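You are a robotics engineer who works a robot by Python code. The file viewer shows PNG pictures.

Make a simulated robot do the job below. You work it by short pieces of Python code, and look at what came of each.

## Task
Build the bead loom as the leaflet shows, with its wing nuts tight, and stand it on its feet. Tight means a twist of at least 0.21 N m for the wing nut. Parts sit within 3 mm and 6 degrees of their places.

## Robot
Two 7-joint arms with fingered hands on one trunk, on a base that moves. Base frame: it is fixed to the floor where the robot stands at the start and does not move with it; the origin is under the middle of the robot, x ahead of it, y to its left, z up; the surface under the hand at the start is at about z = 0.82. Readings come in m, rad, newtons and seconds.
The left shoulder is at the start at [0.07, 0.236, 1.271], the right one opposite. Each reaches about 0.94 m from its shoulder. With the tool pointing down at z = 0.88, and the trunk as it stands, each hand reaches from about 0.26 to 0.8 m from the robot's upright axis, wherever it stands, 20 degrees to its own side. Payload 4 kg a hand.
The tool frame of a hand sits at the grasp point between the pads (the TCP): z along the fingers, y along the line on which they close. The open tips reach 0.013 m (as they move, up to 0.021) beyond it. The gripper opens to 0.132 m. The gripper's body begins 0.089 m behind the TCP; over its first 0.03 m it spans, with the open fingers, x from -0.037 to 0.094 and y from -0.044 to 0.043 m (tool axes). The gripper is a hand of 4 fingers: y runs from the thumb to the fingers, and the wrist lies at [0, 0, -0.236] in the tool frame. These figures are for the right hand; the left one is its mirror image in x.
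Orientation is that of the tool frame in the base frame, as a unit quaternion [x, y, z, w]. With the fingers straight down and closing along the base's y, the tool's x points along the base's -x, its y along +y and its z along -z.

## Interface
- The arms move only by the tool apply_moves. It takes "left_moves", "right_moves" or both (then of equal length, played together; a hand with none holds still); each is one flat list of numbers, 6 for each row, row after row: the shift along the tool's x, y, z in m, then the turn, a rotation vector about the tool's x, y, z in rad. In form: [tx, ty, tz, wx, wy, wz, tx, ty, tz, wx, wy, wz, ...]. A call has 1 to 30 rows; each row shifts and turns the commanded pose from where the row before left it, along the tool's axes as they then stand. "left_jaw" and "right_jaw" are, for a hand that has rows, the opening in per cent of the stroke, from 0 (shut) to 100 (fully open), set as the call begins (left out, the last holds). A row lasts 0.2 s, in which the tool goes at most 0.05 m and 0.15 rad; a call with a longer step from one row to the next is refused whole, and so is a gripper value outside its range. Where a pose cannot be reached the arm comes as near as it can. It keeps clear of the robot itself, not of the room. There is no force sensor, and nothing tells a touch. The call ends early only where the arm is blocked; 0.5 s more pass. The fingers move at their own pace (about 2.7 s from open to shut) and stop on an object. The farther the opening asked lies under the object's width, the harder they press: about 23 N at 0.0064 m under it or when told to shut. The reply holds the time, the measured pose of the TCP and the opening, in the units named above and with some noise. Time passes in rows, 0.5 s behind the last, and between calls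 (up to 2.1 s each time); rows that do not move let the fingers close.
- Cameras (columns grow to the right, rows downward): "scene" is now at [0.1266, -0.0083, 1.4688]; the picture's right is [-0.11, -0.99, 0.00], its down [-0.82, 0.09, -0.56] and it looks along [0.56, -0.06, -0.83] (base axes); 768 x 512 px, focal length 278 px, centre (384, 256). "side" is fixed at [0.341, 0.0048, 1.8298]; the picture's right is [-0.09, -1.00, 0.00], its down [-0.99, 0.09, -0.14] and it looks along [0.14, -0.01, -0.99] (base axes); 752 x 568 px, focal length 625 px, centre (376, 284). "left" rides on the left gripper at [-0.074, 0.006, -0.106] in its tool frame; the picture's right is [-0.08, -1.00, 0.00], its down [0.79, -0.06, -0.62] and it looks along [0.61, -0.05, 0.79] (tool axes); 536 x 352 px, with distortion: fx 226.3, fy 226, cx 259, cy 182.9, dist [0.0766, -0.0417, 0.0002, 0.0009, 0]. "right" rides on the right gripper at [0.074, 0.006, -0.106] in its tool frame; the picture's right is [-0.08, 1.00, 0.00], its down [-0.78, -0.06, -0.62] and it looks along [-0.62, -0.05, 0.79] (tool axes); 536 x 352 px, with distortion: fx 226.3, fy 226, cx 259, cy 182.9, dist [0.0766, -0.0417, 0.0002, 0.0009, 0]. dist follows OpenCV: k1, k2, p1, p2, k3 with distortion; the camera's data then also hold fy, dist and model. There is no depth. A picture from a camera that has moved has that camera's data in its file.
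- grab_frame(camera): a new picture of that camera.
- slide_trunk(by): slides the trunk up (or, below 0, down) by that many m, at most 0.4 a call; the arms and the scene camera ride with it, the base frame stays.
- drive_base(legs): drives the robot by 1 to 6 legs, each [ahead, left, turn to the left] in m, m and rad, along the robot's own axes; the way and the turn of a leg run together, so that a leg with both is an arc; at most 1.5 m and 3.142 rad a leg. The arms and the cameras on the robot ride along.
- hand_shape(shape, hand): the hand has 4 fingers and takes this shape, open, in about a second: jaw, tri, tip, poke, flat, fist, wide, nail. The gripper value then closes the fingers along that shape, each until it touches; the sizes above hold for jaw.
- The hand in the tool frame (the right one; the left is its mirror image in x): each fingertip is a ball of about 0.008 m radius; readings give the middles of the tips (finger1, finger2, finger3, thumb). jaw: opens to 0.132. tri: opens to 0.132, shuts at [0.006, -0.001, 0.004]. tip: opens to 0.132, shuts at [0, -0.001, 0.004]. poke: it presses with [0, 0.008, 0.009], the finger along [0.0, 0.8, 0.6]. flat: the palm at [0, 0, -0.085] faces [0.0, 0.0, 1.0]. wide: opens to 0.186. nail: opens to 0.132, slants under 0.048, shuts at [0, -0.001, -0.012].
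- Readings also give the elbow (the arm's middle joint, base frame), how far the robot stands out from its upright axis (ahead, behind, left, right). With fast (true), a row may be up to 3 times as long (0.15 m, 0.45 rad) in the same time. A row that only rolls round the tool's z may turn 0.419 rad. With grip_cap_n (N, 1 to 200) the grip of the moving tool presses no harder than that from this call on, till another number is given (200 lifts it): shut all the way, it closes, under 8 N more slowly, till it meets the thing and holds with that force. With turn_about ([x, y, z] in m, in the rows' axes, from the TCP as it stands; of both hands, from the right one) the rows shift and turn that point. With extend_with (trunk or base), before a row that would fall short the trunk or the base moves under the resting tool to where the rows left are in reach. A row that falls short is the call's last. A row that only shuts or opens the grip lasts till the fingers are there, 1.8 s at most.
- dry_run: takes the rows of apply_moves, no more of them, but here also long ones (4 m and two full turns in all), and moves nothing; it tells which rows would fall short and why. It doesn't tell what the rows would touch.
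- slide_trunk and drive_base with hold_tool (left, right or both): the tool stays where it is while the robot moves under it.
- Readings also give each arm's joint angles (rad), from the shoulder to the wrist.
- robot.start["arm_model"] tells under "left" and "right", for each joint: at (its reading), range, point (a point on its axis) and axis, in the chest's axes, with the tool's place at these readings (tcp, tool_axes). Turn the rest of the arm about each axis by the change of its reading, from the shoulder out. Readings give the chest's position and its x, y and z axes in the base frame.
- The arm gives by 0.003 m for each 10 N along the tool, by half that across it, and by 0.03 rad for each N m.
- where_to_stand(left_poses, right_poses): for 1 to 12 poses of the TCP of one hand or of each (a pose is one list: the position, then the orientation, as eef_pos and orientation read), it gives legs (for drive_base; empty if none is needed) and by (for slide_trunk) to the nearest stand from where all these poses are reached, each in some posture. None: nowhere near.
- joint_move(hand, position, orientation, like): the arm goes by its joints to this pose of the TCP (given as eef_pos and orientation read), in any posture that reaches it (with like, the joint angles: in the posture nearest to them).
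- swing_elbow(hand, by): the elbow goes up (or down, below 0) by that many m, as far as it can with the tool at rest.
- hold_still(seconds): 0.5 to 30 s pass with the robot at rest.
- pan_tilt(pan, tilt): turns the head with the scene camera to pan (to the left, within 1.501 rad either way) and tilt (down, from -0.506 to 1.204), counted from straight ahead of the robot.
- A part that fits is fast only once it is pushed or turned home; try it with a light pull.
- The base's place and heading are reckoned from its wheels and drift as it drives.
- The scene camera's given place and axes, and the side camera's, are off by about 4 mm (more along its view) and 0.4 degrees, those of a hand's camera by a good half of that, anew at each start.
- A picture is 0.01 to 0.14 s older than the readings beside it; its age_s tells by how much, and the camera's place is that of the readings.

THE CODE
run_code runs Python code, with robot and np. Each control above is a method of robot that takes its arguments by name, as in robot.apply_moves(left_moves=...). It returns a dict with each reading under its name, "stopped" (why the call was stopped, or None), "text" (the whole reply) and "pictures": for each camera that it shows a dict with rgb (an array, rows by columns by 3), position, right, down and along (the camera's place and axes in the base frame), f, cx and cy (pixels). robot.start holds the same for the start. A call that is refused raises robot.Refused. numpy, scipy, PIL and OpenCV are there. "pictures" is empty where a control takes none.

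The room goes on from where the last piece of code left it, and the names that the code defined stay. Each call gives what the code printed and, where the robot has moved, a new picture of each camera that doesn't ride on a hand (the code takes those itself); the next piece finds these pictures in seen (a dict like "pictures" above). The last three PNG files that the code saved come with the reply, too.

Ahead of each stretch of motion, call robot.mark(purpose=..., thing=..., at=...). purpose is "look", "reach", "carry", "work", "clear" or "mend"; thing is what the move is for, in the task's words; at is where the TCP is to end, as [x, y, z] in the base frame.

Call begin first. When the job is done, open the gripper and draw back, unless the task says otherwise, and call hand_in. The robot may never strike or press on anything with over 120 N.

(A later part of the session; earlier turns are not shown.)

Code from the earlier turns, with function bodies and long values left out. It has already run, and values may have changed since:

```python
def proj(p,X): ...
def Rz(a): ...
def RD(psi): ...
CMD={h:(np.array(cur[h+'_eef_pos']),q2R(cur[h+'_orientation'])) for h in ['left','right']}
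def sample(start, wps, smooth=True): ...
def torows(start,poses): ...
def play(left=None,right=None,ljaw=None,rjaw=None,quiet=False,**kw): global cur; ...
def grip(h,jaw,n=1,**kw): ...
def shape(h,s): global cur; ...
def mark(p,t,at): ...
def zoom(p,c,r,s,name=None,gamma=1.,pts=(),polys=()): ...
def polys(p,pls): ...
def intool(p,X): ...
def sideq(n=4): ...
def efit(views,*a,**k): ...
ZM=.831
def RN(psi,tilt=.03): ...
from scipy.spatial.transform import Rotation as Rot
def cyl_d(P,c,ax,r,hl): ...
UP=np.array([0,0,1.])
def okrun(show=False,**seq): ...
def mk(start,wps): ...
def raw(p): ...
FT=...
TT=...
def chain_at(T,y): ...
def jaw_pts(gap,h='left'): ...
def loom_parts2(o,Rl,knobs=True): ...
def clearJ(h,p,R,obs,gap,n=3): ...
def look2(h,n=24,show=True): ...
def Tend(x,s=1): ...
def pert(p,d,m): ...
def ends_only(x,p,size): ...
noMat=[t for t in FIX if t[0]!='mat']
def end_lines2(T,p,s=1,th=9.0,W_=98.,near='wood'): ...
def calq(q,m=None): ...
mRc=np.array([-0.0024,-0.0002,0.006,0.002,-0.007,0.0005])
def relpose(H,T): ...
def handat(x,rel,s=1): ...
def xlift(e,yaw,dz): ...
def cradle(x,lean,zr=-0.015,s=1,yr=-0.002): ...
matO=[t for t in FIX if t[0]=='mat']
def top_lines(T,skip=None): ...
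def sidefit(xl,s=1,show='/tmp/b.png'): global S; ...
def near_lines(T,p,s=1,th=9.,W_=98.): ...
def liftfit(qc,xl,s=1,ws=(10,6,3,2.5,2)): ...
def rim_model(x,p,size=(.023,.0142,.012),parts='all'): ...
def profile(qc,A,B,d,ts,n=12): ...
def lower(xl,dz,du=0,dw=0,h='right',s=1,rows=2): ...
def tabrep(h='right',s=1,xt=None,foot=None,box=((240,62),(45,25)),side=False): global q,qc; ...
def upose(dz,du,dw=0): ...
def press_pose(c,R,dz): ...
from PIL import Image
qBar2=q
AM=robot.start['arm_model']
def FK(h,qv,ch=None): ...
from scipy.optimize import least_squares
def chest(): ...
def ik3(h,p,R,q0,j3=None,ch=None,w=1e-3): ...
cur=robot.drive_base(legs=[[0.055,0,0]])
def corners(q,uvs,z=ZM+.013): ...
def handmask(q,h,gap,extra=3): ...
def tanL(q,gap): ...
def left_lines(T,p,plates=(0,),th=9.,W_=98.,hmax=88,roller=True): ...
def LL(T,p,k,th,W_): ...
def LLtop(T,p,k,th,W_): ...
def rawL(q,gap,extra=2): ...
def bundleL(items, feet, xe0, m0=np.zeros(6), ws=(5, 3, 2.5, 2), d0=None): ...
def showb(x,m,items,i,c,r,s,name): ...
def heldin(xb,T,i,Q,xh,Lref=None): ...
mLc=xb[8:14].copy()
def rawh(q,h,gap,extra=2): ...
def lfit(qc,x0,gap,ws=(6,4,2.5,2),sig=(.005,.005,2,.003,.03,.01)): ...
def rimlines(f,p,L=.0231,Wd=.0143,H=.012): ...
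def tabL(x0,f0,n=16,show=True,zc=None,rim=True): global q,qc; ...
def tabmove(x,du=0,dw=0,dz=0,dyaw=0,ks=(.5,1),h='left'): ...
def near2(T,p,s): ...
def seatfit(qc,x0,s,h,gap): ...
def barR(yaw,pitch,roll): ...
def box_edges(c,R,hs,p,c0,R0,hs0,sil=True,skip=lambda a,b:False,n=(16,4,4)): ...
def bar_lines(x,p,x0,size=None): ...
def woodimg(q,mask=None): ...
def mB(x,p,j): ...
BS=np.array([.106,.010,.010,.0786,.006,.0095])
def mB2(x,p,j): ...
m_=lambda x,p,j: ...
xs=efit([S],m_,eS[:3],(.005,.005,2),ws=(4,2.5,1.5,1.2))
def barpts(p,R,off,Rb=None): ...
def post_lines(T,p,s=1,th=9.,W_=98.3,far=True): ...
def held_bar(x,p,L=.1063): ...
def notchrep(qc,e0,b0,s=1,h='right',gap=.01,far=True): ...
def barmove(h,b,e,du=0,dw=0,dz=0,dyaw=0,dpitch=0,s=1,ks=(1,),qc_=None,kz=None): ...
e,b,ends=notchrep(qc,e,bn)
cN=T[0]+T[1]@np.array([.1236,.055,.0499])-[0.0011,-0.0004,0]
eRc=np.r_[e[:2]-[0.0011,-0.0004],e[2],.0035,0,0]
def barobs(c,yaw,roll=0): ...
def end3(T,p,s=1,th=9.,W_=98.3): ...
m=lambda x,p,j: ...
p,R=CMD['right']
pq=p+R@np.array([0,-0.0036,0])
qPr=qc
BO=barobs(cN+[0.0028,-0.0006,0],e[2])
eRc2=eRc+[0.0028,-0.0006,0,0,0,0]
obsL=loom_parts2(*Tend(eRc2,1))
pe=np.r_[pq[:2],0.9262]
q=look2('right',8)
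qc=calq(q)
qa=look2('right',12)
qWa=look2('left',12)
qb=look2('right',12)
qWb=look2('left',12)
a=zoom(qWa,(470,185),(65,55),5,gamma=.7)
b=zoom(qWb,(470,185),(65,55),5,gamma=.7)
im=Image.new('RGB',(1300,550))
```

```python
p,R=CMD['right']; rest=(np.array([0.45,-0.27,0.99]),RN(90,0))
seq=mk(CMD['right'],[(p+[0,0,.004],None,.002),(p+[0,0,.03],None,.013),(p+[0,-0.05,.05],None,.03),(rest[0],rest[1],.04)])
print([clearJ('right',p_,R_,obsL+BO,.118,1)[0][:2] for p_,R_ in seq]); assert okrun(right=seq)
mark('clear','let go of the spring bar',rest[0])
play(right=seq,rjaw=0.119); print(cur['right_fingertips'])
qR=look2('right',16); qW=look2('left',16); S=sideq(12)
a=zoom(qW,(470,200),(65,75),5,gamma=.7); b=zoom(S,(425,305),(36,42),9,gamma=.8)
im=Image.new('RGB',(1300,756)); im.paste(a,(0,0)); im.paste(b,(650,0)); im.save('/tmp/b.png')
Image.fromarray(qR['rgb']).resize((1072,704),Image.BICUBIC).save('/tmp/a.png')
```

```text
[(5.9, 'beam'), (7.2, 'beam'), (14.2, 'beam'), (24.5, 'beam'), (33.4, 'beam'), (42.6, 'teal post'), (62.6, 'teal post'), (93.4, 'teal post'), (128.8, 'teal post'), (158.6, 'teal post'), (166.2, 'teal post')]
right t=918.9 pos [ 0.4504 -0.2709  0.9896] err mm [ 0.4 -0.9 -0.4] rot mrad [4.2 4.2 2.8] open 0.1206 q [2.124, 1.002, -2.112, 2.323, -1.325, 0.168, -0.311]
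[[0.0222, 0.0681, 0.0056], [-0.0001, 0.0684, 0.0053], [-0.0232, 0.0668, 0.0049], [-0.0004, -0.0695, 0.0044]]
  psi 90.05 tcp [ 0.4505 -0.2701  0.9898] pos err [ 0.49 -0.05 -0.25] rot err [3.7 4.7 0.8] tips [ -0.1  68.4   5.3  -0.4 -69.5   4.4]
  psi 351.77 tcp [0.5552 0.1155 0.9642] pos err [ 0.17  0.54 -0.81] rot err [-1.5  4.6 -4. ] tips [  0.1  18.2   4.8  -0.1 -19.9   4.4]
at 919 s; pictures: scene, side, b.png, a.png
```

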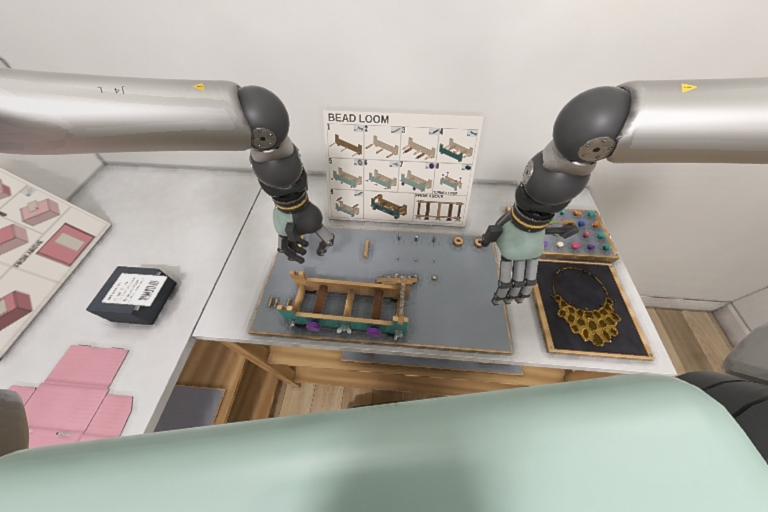

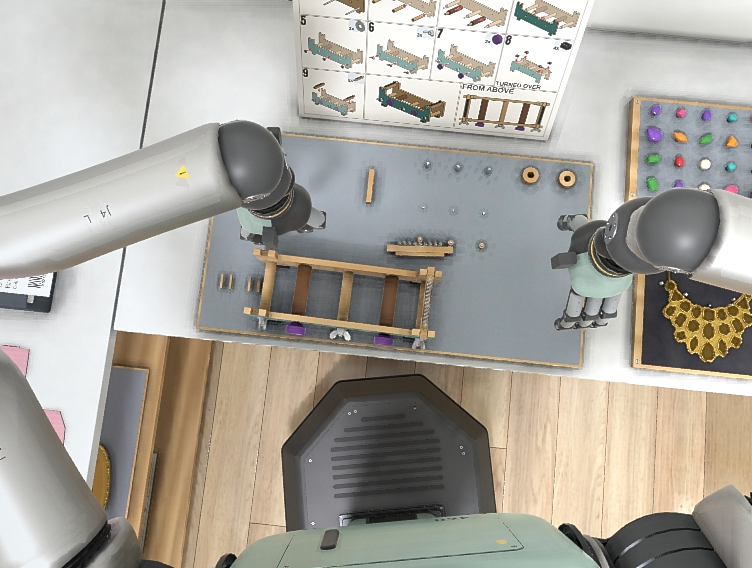

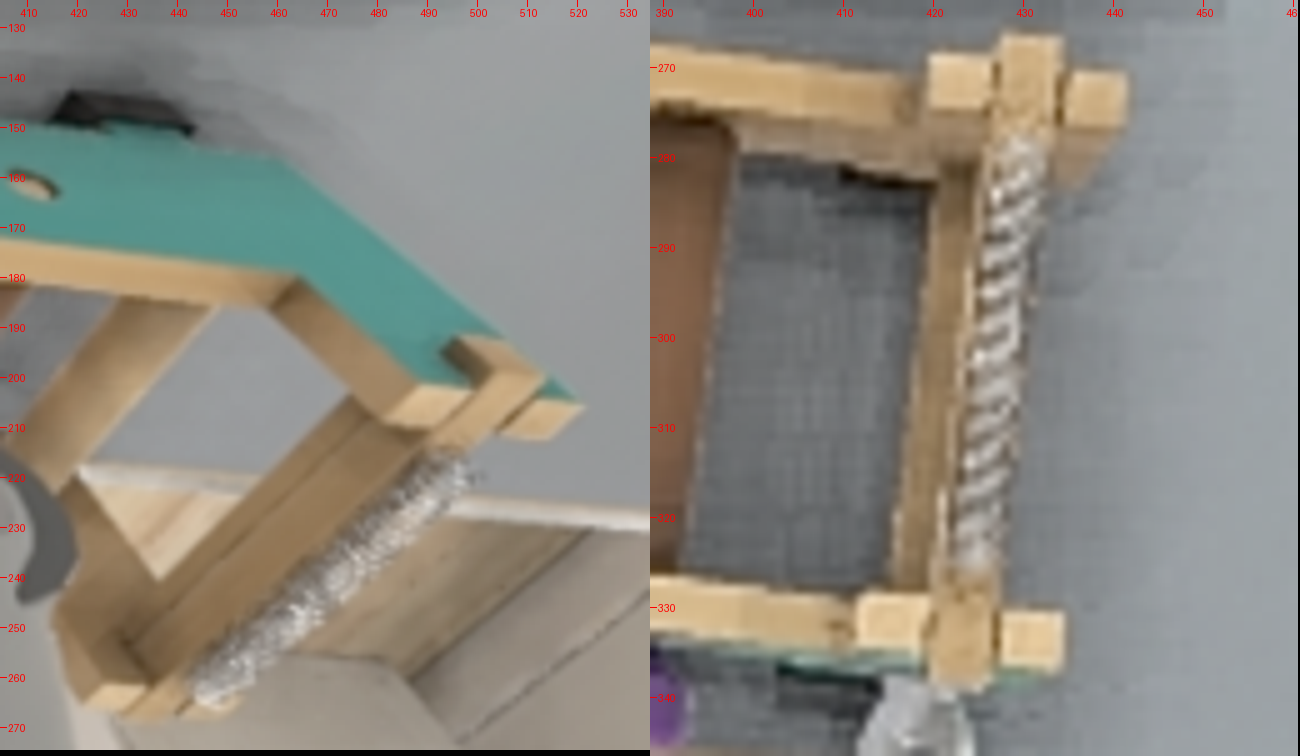

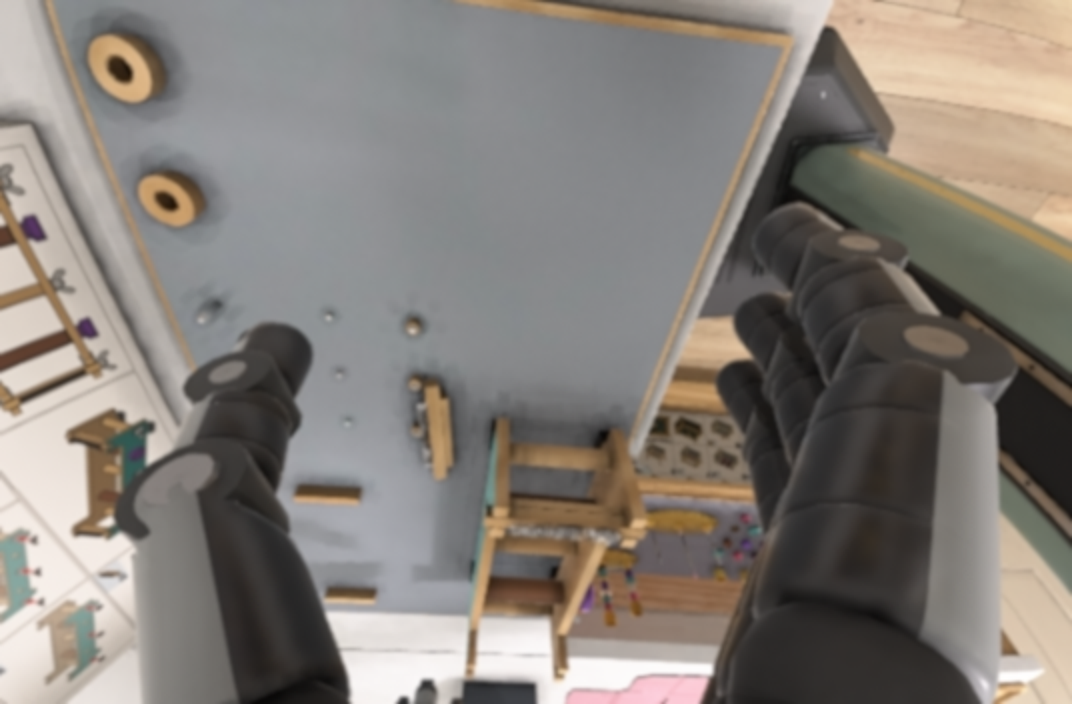

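```python
xs=efit([S],lambda x,p,j:top_lines(Tend(np.r_[x,.0035,0,0],-1),skip=1),xs,(.005,.005,2),ws=(4,2.5,1.5,1.2))
eS2=np.r_[.4845,.1627,-11.95,.0035,0,0]; T=Tend(eS2,-1); obsL=loom_parts2(*T)
NL=T[0]+T[1]@np.array([-.1235,.055,.0499]); NRc=T[0]+T[1]@np.array([.1235,.055,.0499]); BO=[('R'+n_,f_) for n_,f_ in barobs(NRc,-11.95)]
c1=np.array([0.5305,-0.0804,0.8402]); RB=barR(83.3,0,75.5); B1=barobs(c1,83.3,75.5)
pegs=[('peg',lambda P,c=np.array([x_,y_,ZM+.0055]):cyl_d(P,c,UP,.0048,.0055)) for x_,y_ in ((.5462,-.0820),(.5368,-.1315),(.527,-.181))]
FIX2=[o for o in noMat if o[0] not in ('bar1','bar2','peg')]+pegs
def tip_pts(gap,h='left'):
    H,lab=jaw_pts(gap,h); k=np.array([not(l.startswith('f1') or l.startswith('f3')) for l in lab]); out=list(H[k]); lb=list(lab[k])
    C=[((101,-10),8),((87,-34),10),((66,-58),11.5),((24,-92),11.5)]
    for x in (-23,23):
        for (a,ra),(b,rb) in zip(C[:-1],C[1:]):
            for t in np.linspace(0,1,8): out.append(np.r_[x,np.array(a)*(1-t)+np.array(b)*t,ra*(1-t)+rb*t]*1e-3); lb.append('spare')
    return np.array(out),np.array(lb)
def clearT(h,p,R,obs,gap,n=3):
    H,lab=tip_pts(gap,h); P=p+H[:,:3]@R.T; res=[]
    for nm,f in obs:
        d=f(P)-H[:,3]; i=np.argmin(d); res.append((float(round(d[i]*1e3,1)),nm,str(lab[i])))
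    return sorted(res)[:n]
pin=np.array([0,-0.0005,0.0046])
for th in (10,15,20,25):
    Rk=RD(-6.7)@Rot.from_euler('y',th,degrees=True).as_matrix(); pk=c1+[0,0,.0008]-Rk@pin
    rel=RB.T@Rk; Rf=barR(-11.95,0,0)@rel; pf=NL-Rf@pin
    a=ik3('left',pk,Rk,cur['left_joint angles']); b_=ik3('left',pf,Rf,a[0])
    print(th,'pick',a[0].round(2),round(a[1],1),a[2].round(2),'\n   place',b_[0].round(2),round(b_[1],1),b_[2].round(2),Rf[:,2].round(2))
    print('   ',clearT('left',pk,Rk,obsL+BO+FIX2+matO,.116,4),'\n   ',clearT('left',pk,Rk,obsL+BO+FIX2,.103,2),'\n   ',clearT('left',pf,Rf,obsL+FIX2,.103,3))
```

```text
efit [  0.4849   0.1648 -11.9744] sd [ 0.11  0.15 51.46] rms px 0.27
10 pick [ 1.59 -0.17 -2.03  1.19 -1.2   0.36 -1.88] 0.0 [0.46 0.15 1.26] 
   place [ 1.38  0.74 -2.56  1.2   1.13  1.28 -2.99] 64.0 [0.38 0.46 1.19] [-0.19 -0.89 -0.41]
    [(1.8, 'mat', 'th.0'), (6.8, 'peg', 'th.0'), (8.3, 'wood', 'spare'), (18.3, 'spacer1', 'spare')] 
    [(2.3, 'peg', 'th.0'), (8.3, 'wood', 'spare')] 
    [(-0.4, 'teal post', 'th.0'), (0.3, 'wood post', 'f2.0'), (18.7, 'teal', 'th.0')]
15 pick [ 1.59 -0.23 -2.09  1.06 -1.21  0.51 -1.95] 0.0 [0.46 0.13 1.26] 
   place [ 1.4   0.73 -2.56  1.18  1.09  1.31 -2.99] 77.3 [0.39 0.45 1.2 ] [-0.18 -0.85 -0.49]
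    [(1.8, 'mat', 'th.0'), (6.5, 'peg', 'th.0'), (9.9, 'wood', 'spare'), (20.0, 'spacer1', 'spare')] 
    [(2.0, 'peg', 'th.0'), (9.9, 'wood', 'spare')] 
    [(0.0, 'teal post', 'th.0'), (0.5, 'wood post', 'f2.0'), (18.8, 'teal', 'th.0')]
20 pick [ 1.6  -0.31 -2.24  0.93 -1.17  0.74 -1.99] 0.0 [0.45 0.11 1.26] 
   place [ 2.12  0.74 -2.56  2.08 -0.29  0.4  -2.99] 155.6 [0.37 0.46 1.39] [-0.17 -0.81 -0.57]
    [(1.8, 'mat', 'th.0'), (6.1, 'peg', 'th.0'), (11.8, 'wood', 'spare'), (20.2, 'peg', 'th.0')] 
    [(1.6, 'peg', 'th.0'), (11.8, 'wood', 'spare')] 
    [(0.3, 'teal post', 'th.0'), (0.7, 'wood post', 'f2.0'), (18.8, 'teal', 'th.0')]
25 pick [ 1.66 -0.39 -2.49  0.92 -0.89  1.02 -1.82] 1.4 [0.44 0.09 1.27] 
   place [ 2.18  0.68 -2.56  2.18 -0.38  0.24 -2.99] 147.4 [0.37 0.44 1.41] [-0.16 -0.75 -0.64]
    [(1.8, 'mat', 'th.0'), (5.7, 'peg', 'th.0'), (13.7, 'wood', 'spare'), (20.1, 'peg', 'th.0')] 
    [(1.3, 'peg', 'th.0'), (13.7, 'wood', 'spare')] 
    [(0.6, 'teal post', 'th.0'), (0.8, 'wood post', 'f2.0'), (18.9, 'teal', 'th.0')]
at 919 s; pictures: none, as the robot has not moved
```

```python
def margin(h,qv): rg=np.array(AM[h]['range']); m=np.minimum(qv-rg[:,0],rg[:,1]-qv); return round(float(m.min()),2),int(m.argmin())+1
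def ikc(h,p,R,q0,wc=0.02):
    """IK that keeps away from the joint ends"""
    ch=chest(); rg=np.array(AM[h]['range']); q0=np.array(q0,float)
    def res(qv):
        pp,RR,_=FK(h,qv,ch); m=np.minimum(qv-rg[:,0],rg[:,1]-qv)
        return np.r_[pp-p,0.2*Rot.from_matrix(RR@R.T).as_rotvec(),3e-4*(qv-q0),2e-3*np.maximum(0,0.4-m)]
    s=least_squares(res,np.clip(q0,rg[:,0]+.011,rg[:,1]-.011),bounds=(rg[:,0]+.01,rg[:,1]-.01),max_nfev=60); return s.x,np.linalg.norm(s.fun[:6])*1e3,FK(h,s.x,ch)[2]
def plan_bar(h,psi,th,yawf):
    Rk=RD(psi)@Rot.from_euler('y',th*(1 if psi<90 else -1),degrees=True).as_matrix(); pk=c1+[0,0,.0008]-Rk@pin; rel=RB.T@Rk
    qv=np.array(cur[h+'_joint angles']); out=[]
    a=ikc(h,pk,Rk,qv); out.append(a); qv=a[0]
    for k in np.linspace(0.125,1,8):
        R=barR(83.3+(yawf-83.3)*k,0,75.5*(1-k))@rel; c=c1+[0,0,.07]+(NL+[0,0,.03]-c1-[0,0,.07])*k
        a=ikc(h,c-R@pin,R,qv); out.append(a); qv=a[0]
    a=ikc(h,NL-R@pin,R,qv); out.append(a)
    print(h,psi,th,yawf,'z',Rk[:,2].round(2),R[:,2].round(2),'err',[round(o[1]) for o in out],'margin',[margin(h,o[0]) for o in out][::3]); print('     pick',out[0][0].round(2),' place',out[-1][0].round(2),out[-1][2].round(2))
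    print('    ',clearT(h,pk,Rk,obsL+BO+FIX2,.116,2),clearT(h,pk,Rk,obsL+BO+FIX2,.103,2),clearT(h,NL-R@pin,R,obsL+BO+FIX2,.103,4))
for h,psi,yawf in (('right',173.3,168.05),('left',-6.7,168.05)):
    for th in (10,20): plan_bar(h,psi,th,yawf)
```

```text
right 173.3 10 168.05 z [-0.17  0.02 -0.98] [ 0.19  0.89 -0.41] err [0, 0, 0, 0, 0, 0, 0, 0, 21, 28] margin [(0.39, 3), (0.44, 4), (0.31, 4), (0.01, 3)]
     pick [ 1.72  0.27 -2.17  1.63 -1.02  0.29 -1.68]  place [ 1.8   0.11 -2.56  1.97  0.45 -0.32 -2.99] [ 0.47 -0.26  1.32]
     [(6.5, 'peg', 'f2.0'), (7.4, 'peg', 'spare')] [(2.2, 'peg', 'f2.0'), (7.4, 'peg', 'spare')] [(-0.4, 'teal post', 'th.0'), (0.3, 'wood post', 'f2.0'), (18.7, 'teal', 'th.0'), (18.9, 'wood', 'f2.0')]
right 173.3 20 168.05 z [-0.34  0.04 -0.94] [ 0.17  0.81 -0.57] err [0, 0, 0, 0, 0, 0, 0, 0, 0, 1] margin [(0.38, 3), (0.47, 3), (0.37, 4), (0.01, 7)]
     pick [ 1.68  0.21 -2.19  1.43 -1.08  0.52 -1.81]  place [ 1.85  0.09 -2.56  1.99  0.37 -0.33 -2.99] [ 0.47 -0.25  1.34]
     [(5.9, 'peg', 'f2.0'), (6.4, 'peg', 'spare')] [(1.6, 'peg', 'f2.0'), (6.4, 'peg', 'spare')] [(0.3, 'teal post', 'th.0'), (0.7, 'wood post', 'f2.0'), (18.8, 'teal', 'th.0'), (19.0, 'wood', 'f2.0')]
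left -6.7 10 168.05 z [-0.17  0.02 -0.98] [ 0.19  0.89 -0.41] err [0, 0, 0, 0, 0, 0, 0, 22, 42, 44] margin [(0.21, 2), (0.34, 2), (0.01, 2), (0.01, 2)]
     pick [ 1.64 -0.19 -2.11  1.22 -1.11  0.42 -1.82]  place [ 1.91 -0.39 -2.47  1.8  -1.46  0.33  0.1 ] [0.43 0.09 1.35]
     [(6.8, 'peg', 'th.0'), (8.3, 'wood', 'spare')] [(2.3, 'peg', 'th.0'), (8.3, 'wood', 'spare')] [(-0.2, 'wood post', 'th.0'), (0.1, 'teal post', 'f2.0'), (18.8, 'teal', 'f2.0'), (18.8, 'wood', 'th.0')]
left -6.7 20 168.05 z [-0.34  0.04 -0.94] [ 0.17  0.81 -0.57] err [0, 0, 0, 0, 0, 0, 0, 0, 9, 12] margin [(0.09, 2), (0.4, 5), (0.13, 2), (0.01, 2)]
     pick [ 1.61 -0.32 -2.25  0.94 -1.15  0.75 -1.97]  place [ 1.91 -0.39 -2.45  1.79 -1.46  0.33  0.1 ] [0.43 0.09 1.35]
     [(6.1, 'peg', 'th.0'), (11.8, 'wood', 'spare')] [(1.6, 'peg', 'th.0'), (11.8, 'wood', 'spare')] [(0.5, 'teal post', 'f2.0'), (0.5, 'wood post', 'th.0'), (18.9, 'teal', 'f2.0'), (18.9, 'wood', 'th.0')]
at 919 s; pictures: none, as the robot has not moved
```

```python
for th in (26,30): plan_bar('right',173.3,th,168.05)
plan_bar('left',173.3,20,-11.95)
def bar_path(th,h='right',psi=173.3,yawf=168.05,hover=0.026):
    Rk=RD(psi)@Rot.from_euler('y',-th,degrees=True).as_matrix(); pk=c1+[0,0,.0008]-Rk@pin; rel=RB.T@Rk
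    app=mk(CMD[h],[(np.array([0.54,-0.15,0.955]),RD(150)@Rot.from_euler('y',-th*.6,degrees=True).as_matrix(),.04),(pk+[0.008,0,.06],Rk,.03),(pk+[0,0,.025],None,.015),(pk,None,.009)])
    car=[]
    for k in np.linspace(0,1,15)[1:]:
        s_=k*k*(3-2*k); R=barR(83.3+(yawf-83.3)*s_,0,75.5*(1-k))@rel
        c=(c1+[0.02,0,.11])*(1-k)+(NL+[0,0,hover])*k+np.array([0,0,0.015])*np.sin(np.pi*k); car.append((c-R@pin,R))
    lift=sample((pk,Rk),[(c1+[0.02,0,.11]-Rk@pin,None,.03)],False)
    return app,lift,car,[(NL-R@pin,R)]
for th in (26,30):
    parts=bar_path(th); full=sum(parts,[]); print(th,len(full))
    sub=[parts[0][3],parts[0][7],parts[0][-1],parts[1][-1]]+parts[2][1::2]+parts[3]
    r=robot.dry_run(right_moves=torows(CMD['right'],sub)); print(r['text'][:500])
```

```text
right 173.3 26 168.05 z [-0.44  0.05 -0.9 ] [ 0.16  0.74 -0.65] err [0, 0, 0, 0, 0, 0, 0, 0, 0, 0] margin [(0.33, 3), (0.45, 3), (0.42, 4), (0.05, 7)]
     pick [ 1.66  0.15 -2.23  1.3  -1.11  0.68 -1.9 ]  place [ 1.82  0.16 -2.39  2.    0.08 -0.3  -2.95] [ 0.47 -0.27  1.33]
     [(5.4, 'peg', 'f2.0'), (6.2, 'peg', 'spare')] [(1.3, 'peg', 'f2.0'), (6.2, 'peg', 'spare')] [(0.6, 'teal post', 'th.0'), (0.8, 'wood post', 'f2.0'), (18.9, 'teal', 'th.0'), (19.0, 'wood', 'f2.0')]
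right 173.3 30 168.05 z [-0.5   0.06 -0.87] [ 0.15  0.7  -0.7 ] err [0, 0, 0, 0, 0, 0, 0, 0, 0, 0] margin [(0.29, 3), (0.44, 3), (0.45, 3), (0.12, 7)]
     pick [ 1.64  0.1  -2.28  1.19 -1.13  0.8  -1.97]  place [ 1.85  0.14 -2.34  1.99 -0.03 -0.27 -2.88] [ 0.46 -0.26  1.34]
     [(5.1, 'peg', 'f2.0'), (6.2, 'peg', 'spare')] [(0.9, 'peg', 'f2.0'), (6.2, 'peg', 'spare')] [(0.8, 'teal post', 'th.0'), (0.9, 'wood post', 'f2.0'), (18.9, 'teal', 'th.0'), (19.0, 'wood', 'f2.0')]
left 173.3 20 -11.95 z [-0.34  0.04 -0.94] [-0.17 -0.81 -0.57] err [261, 86, 135, 187, 240, 294, 346, 396, 426, 440] margin [(0.01, 2), (0.01, 3), (0.01, 5), (0.01, 5)]
     pick [ 2.23 -0.39 -2.56  1.7  -0.    0.57 -2.99]  place [ 1.33  0.66 -1.72  1.33  1.46  2.   -2.99] [0.41 0.42 1.2 ]
     [(5.9, 'peg', 'f2.0'), (6.4, 'peg', 'spare')] [(1.6, 'peg', 'f2.0'), (6.4, 'peg', 'spare')] [(0.5, 'teal post', 'f2.0'), (0.5, 'wood post', 'th.0'), (18.9, 'teal', 'f2.0'), (18.9, 'wood', 'th.0')]
26 38
every row is in reach
right fingertips at the last pose, as now bent (base frame): [[0.554, 0.165, 0.938], [0.551, 0.15, 0.921], [0.547, 0.136, 0.904], [0.416, 0.178, 0.922]]
30 38
every row is in reach
right fingertips at the last pose, as now bent (base frame): [[0.555, 0.166, 0.937], [0.551, 0.15, 0.921], [0.547, 0.134, 0.905], [0.416, 0.178, 0.922]]
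at 919 s; pictures: scene, side
```

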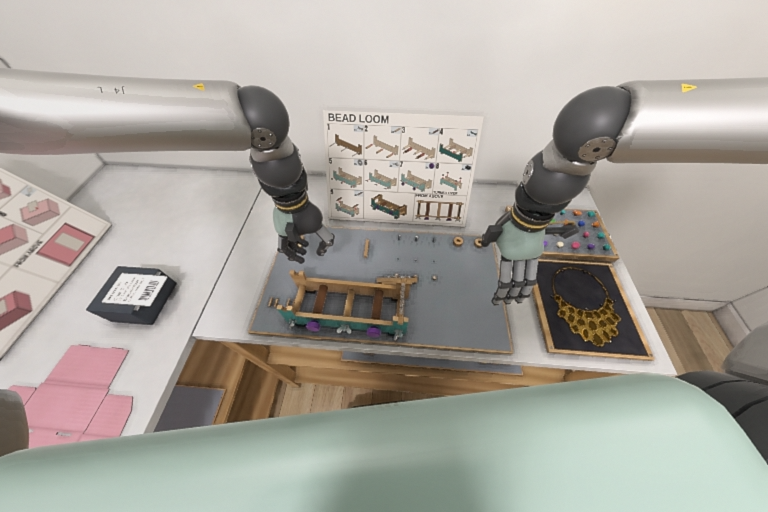

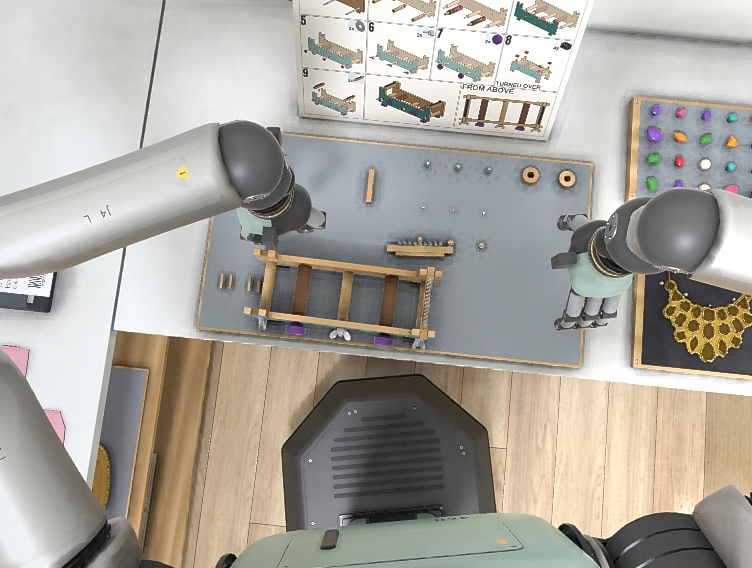

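```python
TH=29
Rk=RD(173.3)@Rot.from_euler('y',-TH,degrees=True).as_matrix(); pk=c1+[0,0,.0008]-Rk@pin; relB=RB.T@Rk
app=mk(CMD['right'],[(np.array([0.535,-0.155,0.955]),RD(148)@Rot.from_euler('y',-TH*.65,degrees=True).as_matrix(),.04),(pk+[0.004,0,.06],Rk,.03),(pk+[0,0,.025],None,.014)])
park=(np.array([0.52,0.335,0.975]),RN(78,0))
lf=mk(CMD['left'],[(np.array([0.56,0.22,0.98]),RN(30,0),.04),(park[0],park[1],.04)])
ALL=obsL+BO+FIX2+B1
print(len(app),[clearT('right',p_,R_,ALL,.125,1)[0][:2] for p_,R_ in app]); print(len(lf),[clearJ('left',p_,R_,ALL,.05,1)[0][0] for p_,R_ in lf])
assert okrun(right=app+[(pk,Rk)]) and okrun(left=lf)
mark('mend','fallen spring bar: pinch it by its ends',pk)
shape('right','tip')
play(left=lf,right=app,rjaw=0.119,ljaw=0.06); print(cur['right_fingertips'])
q=look2('right',24); qc=calq(q)
x0=np.r_[c1,83.3,0,75.5]
zoom(qc,(259,150),(135,70),4,'/tmp/a.png',gamma=.7,polys=polys(qc,bar_lines(x0,qc,x0,BS)),pts=proj(qc,q['tool'][0]+q['tips']@q['tool'][1].T))
qL=look2('left',12); Image.fromarray(qL['rgb']).resize((1072,704),Image.BICUBIC).save('/tmp/b.png')
```

```text
16 [(142.3, 'peg'), (129.9, 'peg'), (117.5, 'wood post'), (103.9, 'wood post'), (93.7, 'wood post'), (86.6, 'Rbeam'), (82.4, 'Rbeam'), (78.5, 'Rbeam'), (71.9, 'wood post'), (63.7, 'wood'), (48.5, 'wood'), (36.7, 'wood'), (33.1, 'wood'), (28.2, 'beam'), (20.5, 'beam'), (18.8, 'beam')]
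12 [28.8, 34.4, 45.2, 50.0, 56.8, 65.8, 78.6, 95.0, 113.2, 123.0, 131.8, 134.0]
[[0.0226, 0.1014, -0.0115], [-0.0001, 0.0736, 0.0053], [-0.0232, 0.1002, -0.0107], [-0.0004, -0.0768, 0.0036]] 0.1317 None
left t=924.3 pos [0.5212 0.3352 0.9744] err mm [ 1.2  0.2 -0.6] rot mrad [-4.4 -1.  -1.6] open 0.0593 q [2.04, 1.038, -2.117, 2.009, -1.346, 0.15, -0.859]
right t=924.3 pos [ 0.5314 -0.0809  0.871 ] err mm [-1.3  0.3  1. ] rot mrad [-1.3  2.4 -0.5] open 0.1181 q [1.724, 0.134, -2.286, 1.311, -1.084, 0.801, -1.887]
[[0.023, 0.1022, -0.0128], [0.0007, 0.0669, 0.0043], [-0.0241, 0.1018, -0.012], [-0.0004, -0.0694, 0.0041]]
  psi 173.4 tcp [ 0.532  -0.0825  0.8703] pos err [-0.61 -1.34  0.24] rot err [-2.3  2.1  1.7] tips [  0.7  66.9   4.3  -0.4 -69.4   4.1]
  psi 77.94 tcp [0.5199 0.3362 0.9749] pos err [-0.06  1.25 -0.1 ] rot err [-6.1 -0.6 -1. ] tips [ -0.2  37.5   5.    0.1 -39.1   4.2]
at 924 s; pictures: scene, side, a.png, b.png
```

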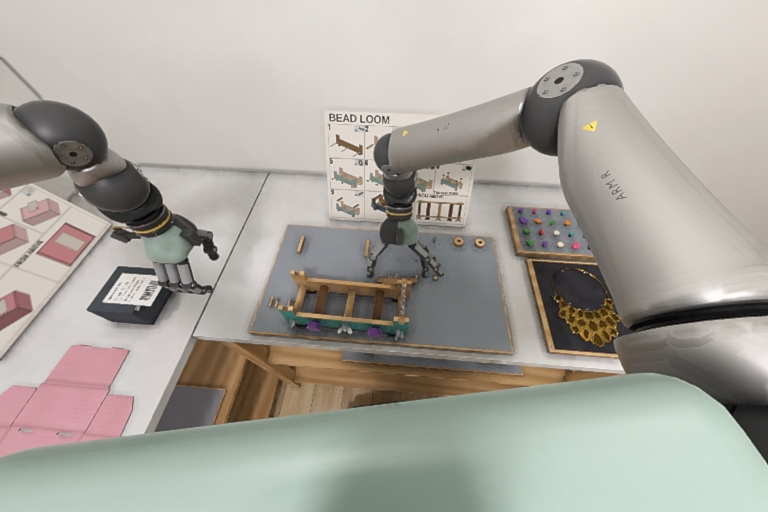

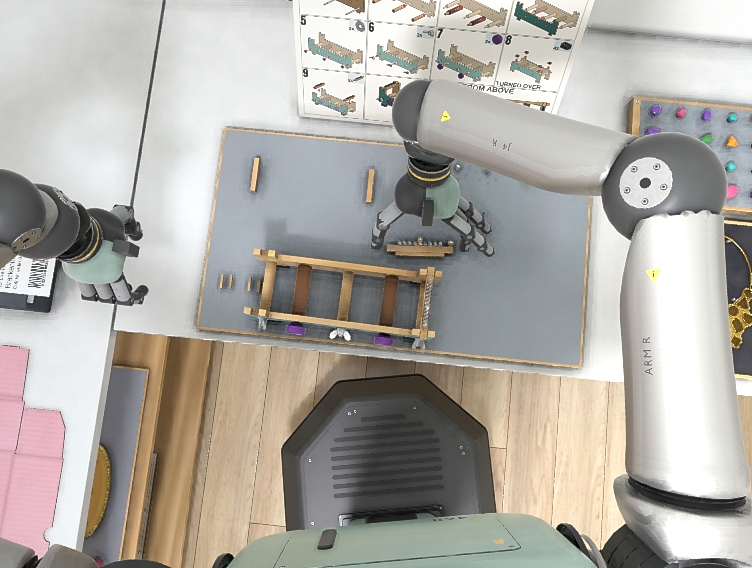

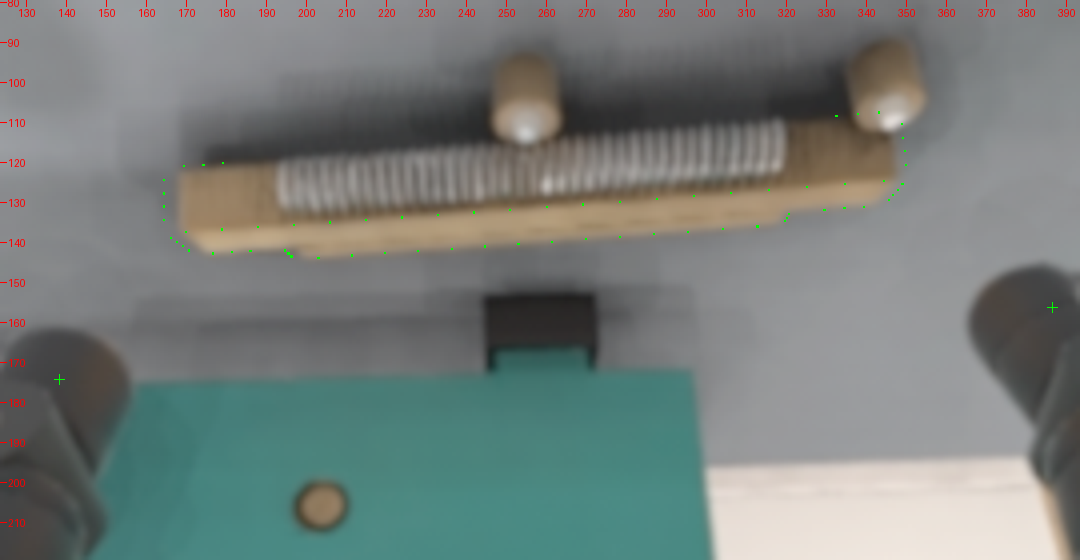

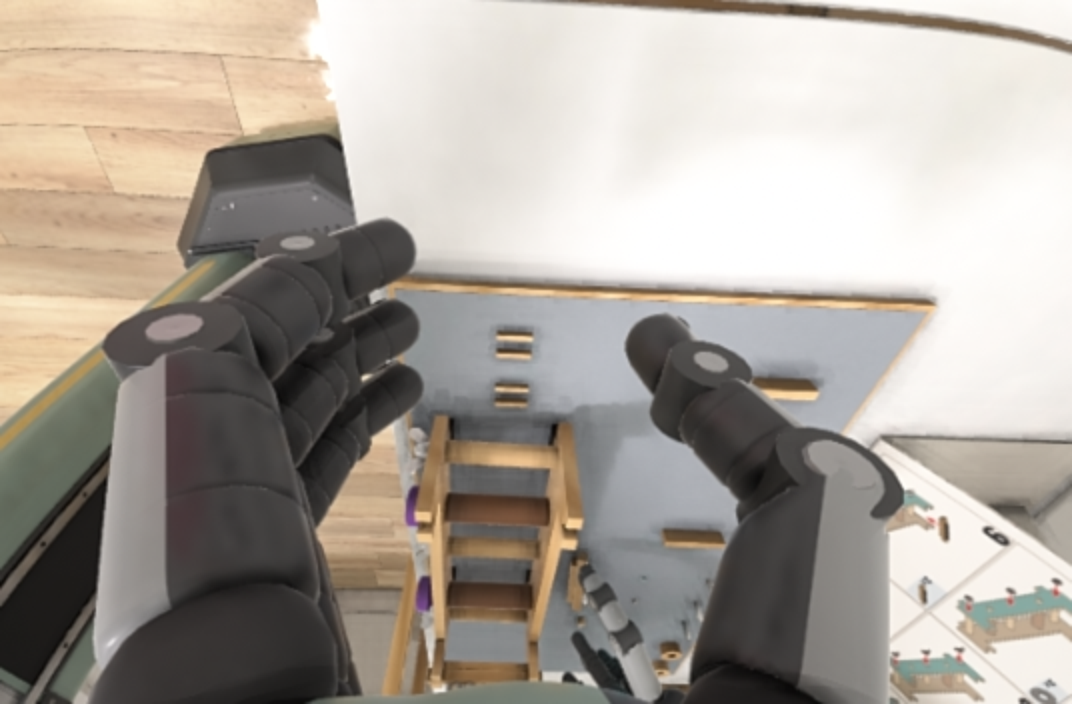

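```python
t,R=q['tool']; print(proj(q,t+q['tips']@R.T))
def ball_arc(c,r,p,a0,a1,n=12):
    v=c-p['position']; d=np.linalg.norm(v); v=v/d; e1=np.array(p['right'])-v*(v@p['right']); e1/=np.linalg.norm(e1); e2=np.cross(v,e1); e2*=np.sign(e2@p['down'])
    rr=r*np.sqrt(1-(r/d)**2); cc=c-v*r*r/d; a=np.radians(np.linspace(a0,a1,n)); return cc+rr*(np.cos(a)[:,None]*e1+np.sin(a)[:,None]*e2)
pics=[q,qR,qBar2,qPr]
def mT(x,p,j):
    f=pert(p,np.zeros(6),x[:6]); t,R=p['tool']; L=[ball_arc(t+R@(p['tips'][3]+x[6+6*j:9+6*j]),.0088,p,-85,10),ball_arc(t+R@(p['tips'][1]+x[9+6*j:12+6*j]),.008,p,170,260)]
    if j in (1,2): L+=[ball_arc(t+R@p['tips'][k],.008,p,160,260) for k in (0,2)]
    return [f(a) for a in L]
pics=[q,qR,qBar2]
xm=efit([raw(p) for p in pics],mT,np.zeros(6+18),np.r_[.002,.002,.003,.004,.004,.004,np.tile(.0005,18)],ws=(6,4,3,2),verbose=False); print((xm*1e3).round(1))
mR2=xm[:6].copy(); qc=calq(q,mR2)
xb1=efit([woodimg(qc)],lambda x,p,j:bar_lines(np.r_[x[:4],x[4],75.5],p,x0,BS),x0[:5],(.003,.003,.003,1,.01),ws=(6,4,3,2))
print('bar in tool',(intool(qc,xb1[:3])*1e3).round(2))
zoom(qc,(259,150),(135,70),4,'/tmp/a.png',gamma=.7,polys=polys(qc,bar_lines(np.r_[xb1,75.5],qc,x0,BS))+polys(q,mT(xm,q,0)))
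qLc=calq(qL,mLc); S=sideq(12); tw=t+q['tips']@R.T; print(tw)
a=zoom(qLc,(295,295),(22,22),14,gamma=.7,pts=list(proj(qLc,tw))+[proj(qLc,c1+RB[:,0]*.053)]); b=zoom(S,(425,245),(60,22),10,gamma=.7,pts=list(proj(S,tw)))
im=Image.new('RGB',(1200,616+440)); im.paste(a,(0,0)); im.paste(b,(0,616)); im.save('/tmp/b.png')
```

```text
[[495.5216 126.5817]
 [379.7058 156.1212]
 [446.9897 205.2562]
 [143.5409 173.2597]]
[-0.9  0.5  5.6 -3.1 -1.6  2.4  0.2  0.5  0.4 -0.7 -0.4 -0.1  0.3  0.3  0.4 -0.9 -0.8 -0.   0.1  0.1  0.1 -0.1 -0.2 -0. ]
efit [ 0.5285 -0.0818  0.8364 83.3029  0.0015] sd [  0.16   0.2    0.1  584.74   7.04] rms px 0.26
bar in tool [13.35 -0.4  31.31]
[[ 0.5464 -0.187   0.8705]
 [ 0.5229 -0.1488  0.8663]
 [ 0.5052 -0.1818  0.8927]
 [ 0.5377 -0.0133  0.8667]]
at 924 s; pictures: a.png, b.png
```

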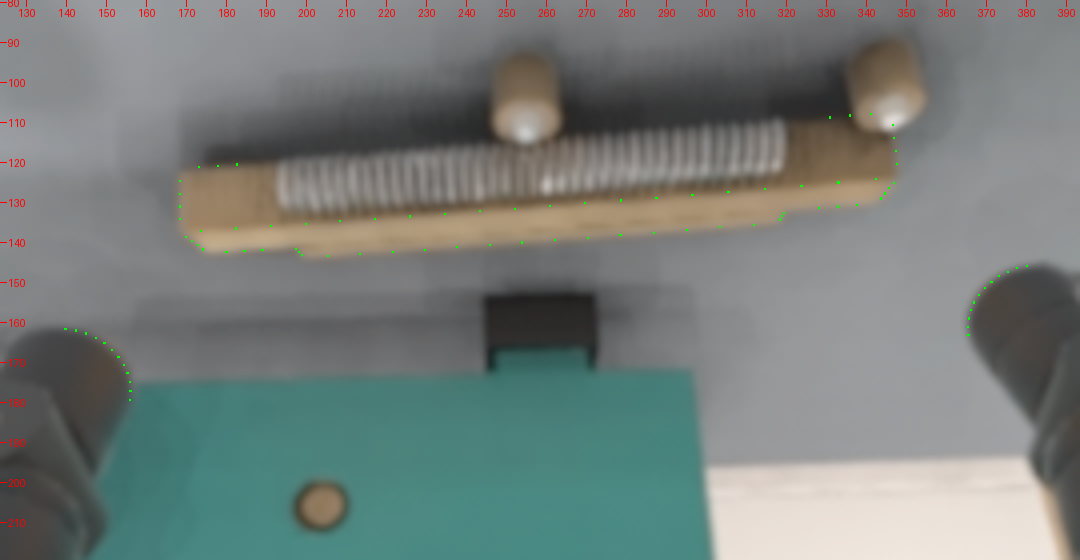

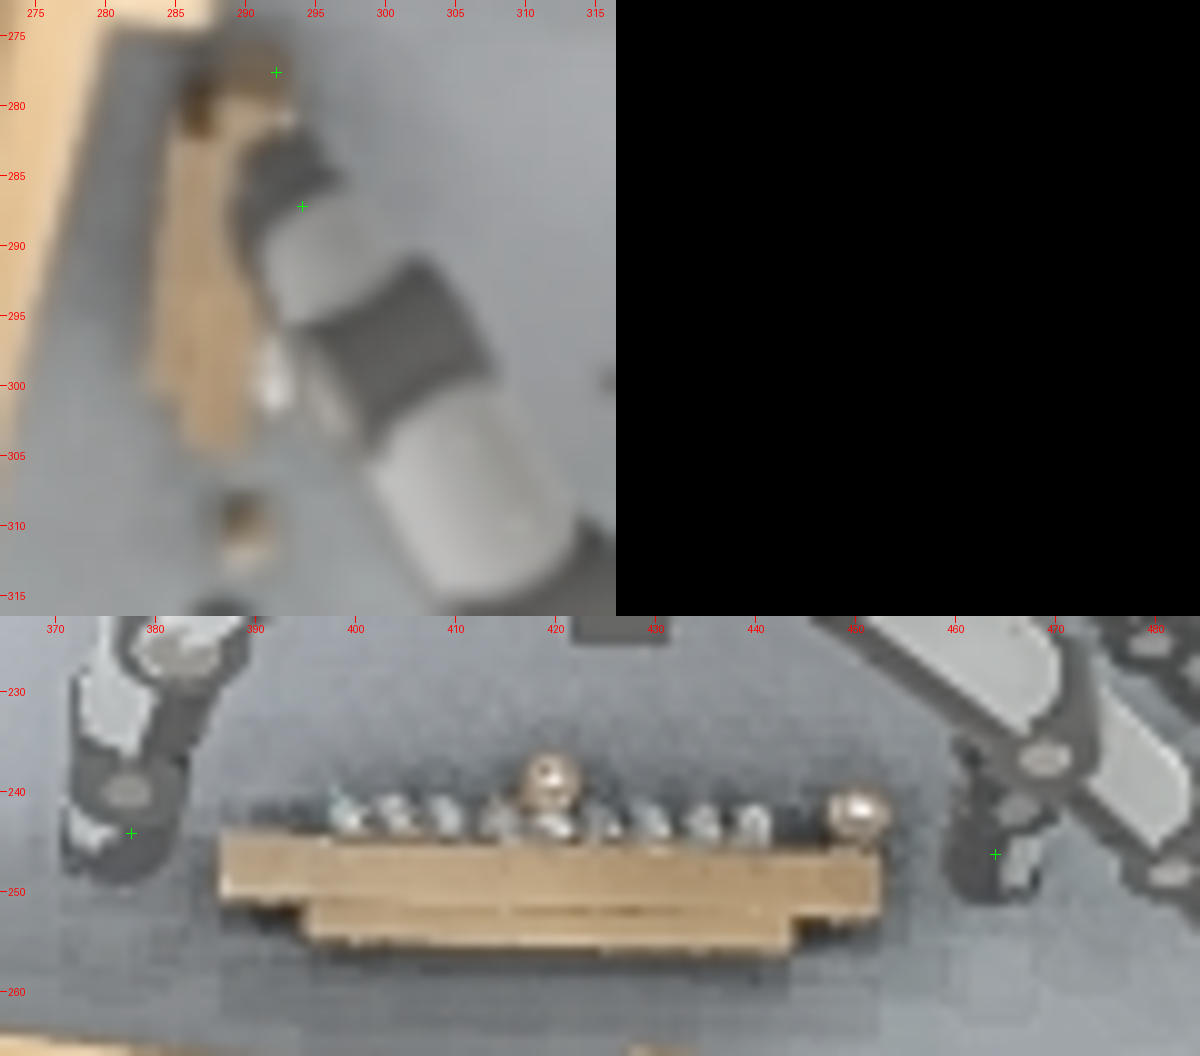

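```python
p,R=CMD['right']; pk2=p+[0.0003,0,-0.0252]
seq=[(p+(pk2-p)*k,R) for k in (.35,.7,.92,1)]; assert okrun(right=seq)
play(right=seq,grip_cap_n=4); print(cur['right_fingertips'])
q=look2('right',24); mR3=(mR2+mRc)/2-[0,0,.0015,0,0,0]; qc=calq(q,mR2); t,R_=q['tool']; tw=t+q['tips']@R_.T; print(tw)
xb1=efit([woodimg(qc,handmask(qc,'right',.118,0))],lambda x,p,j:bar_lines(np.r_[x[:4],x[4],75.5],p,x0,BS),xb1,(.003,.003,.003,1,.01),ws=(5,3,2))
print('bar in tool',(intool(qc,xb1[:3])*1e3).round(2))
zoom(qc,(259,160),(135,60),4,'/tmp/a.png',gamma=.7,polys=polys(qc,bar_lines(np.r_[xb1,75.5],qc,x0,BS)),pts=proj(qc,[xb1[:3]+RB[:,0]*k for k in (-.053,.053,-.068,.068)]))
qL=look2('left',16); qLc=calq(qL,mLc); S=sideq(12)
a=zoom(qLc,(295,285),(22,22),14,gamma=.7,pts=list(proj(qLc,tw))); b=zoom(S,(425,245),(60,22),10,gamma=.7,pts=list(proj(S,tw))+list(proj(S,[c1+RB[:,0]*k for k in (-.068,.068)])))
im=Image.new('RGB',(1200,616+440)); im.paste(a,(0,0)); im.paste(b,(0,616)); im.save('/tmp/b.png')
```

```text
right t=925.4 pos [ 0.5319 -0.0808  0.8438] err mm [-1.1  0.4 -1. ] rot mrad [-3.3  0.5 -0.1] open 0.1181 q [1.637, 0.126, -2.244, 1.23, -1.14, 0.749, -1.951]
[[0.023, 0.1022, -0.0128], [0.0007, 0.0669, 0.0043], [-0.0241, 0.1018, -0.012], [-0.0004, -0.0694, 0.0041]]
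  psi 173.32 tcp [ 0.5345 -0.0821  0.844 ] pos err [ 1.53 -0.92 -0.8 ] rot err [-2.8  3.5  0.4] tips [  0.7  66.9   4.3  -0.4 -69.4   4.1]
[[ 0.5487 -0.1866  0.8443]
 [ 0.5252 -0.1484  0.8401]
 [ 0.5076 -0.1813  0.8666]
 [ 0.5402 -0.0129  0.8404]]
efit [ 0.528  -0.0815  0.8375 81.6763  0.004 ] sd [   0.22    0.36    0.15 1061.11    8.99] rms px 1.11
bar in tool [-2.48  0.15  8.82]
  psi 77.94 tcp [0.52   0.3364 0.9746] pos err [ 0.02  1.43 -0.38] rot err [-6.4 -0.4 -1.1] tips [ -0.2  37.5   5.    0.1 -39.1   4.2]
at 925 s; pictures: scene, side, a.png, b.png
```

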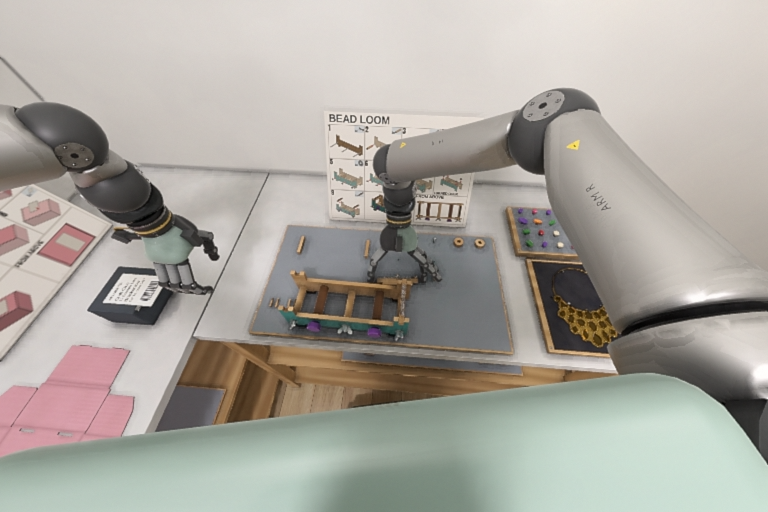

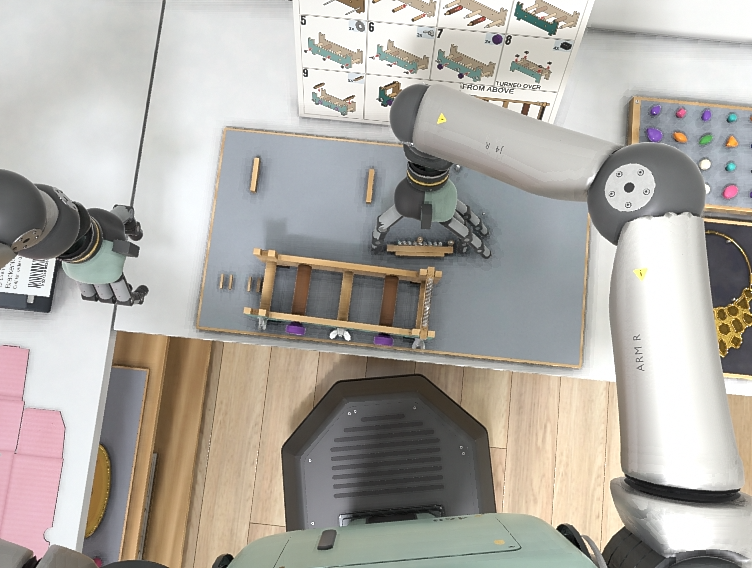

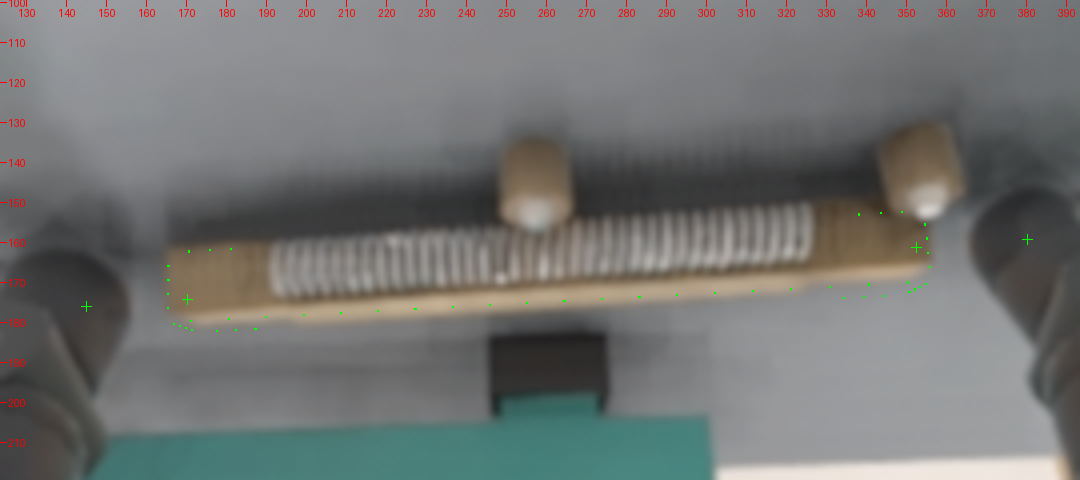

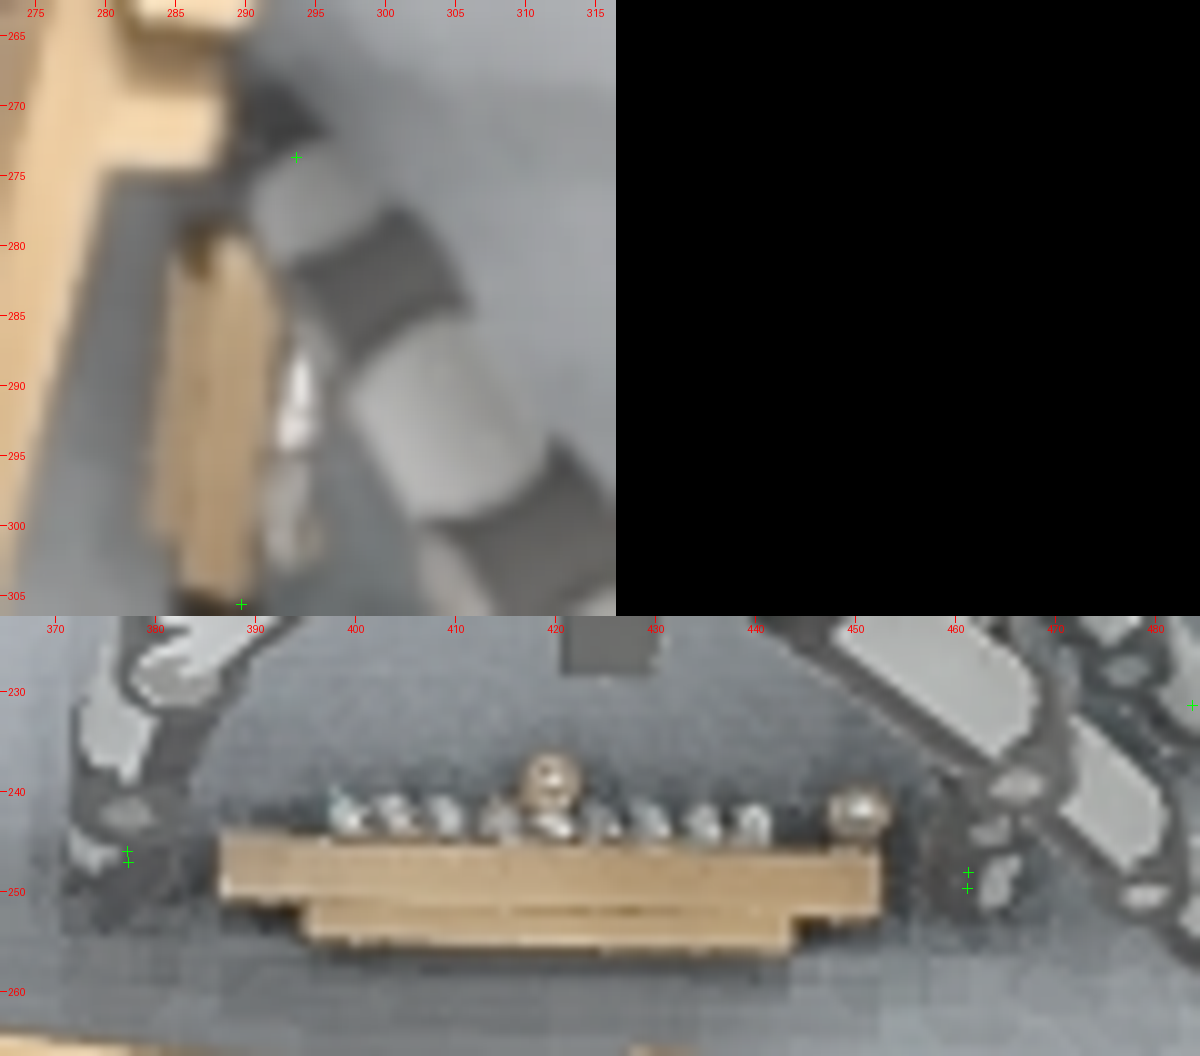

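```python
p,R=CMD['right']
play(right=[(p+[-0.0011,0,0],R)],rjaw=0.101,grip_cap_n=4); print(cur['right_fingertips'])
q=look2('right',24); qc=calq(q,mR2); qK=q
zoom(qc,(259,160),(135,60),4,'/tmp/a.png',gamma=.7)
S=sideq(12); zoom(S,(425,245),(60,22),10,'/tmp/b.png',gamma=.7)
```

```text
right t=926.1 pos [ 0.5308 -0.0803  0.8454] err mm [-1.1  0.9  0.6] rot mrad [-3.2  2.5 -0. ] open 0.1103 q [1.637, 0.129, -2.243, 1.237, -1.14, 0.745, -1.946]
[[0.023, 0.1022, -0.0128], [0.0004, 0.0607, 0.0057], [-0.0241, 0.1018, -0.012], [-0.0002, -0.0629, 0.0042]]
  psi 173.42 tcp [ 0.532  -0.0819  0.8442] pos err [ 0.13 -0.7  -0.61] rot err [-2.8  0.9  2. ] tips [  0.4  60.7   5.7  -0.2 -62.9   4.2]
at 926 s; pictures: scene, side, a.png, b.png
```

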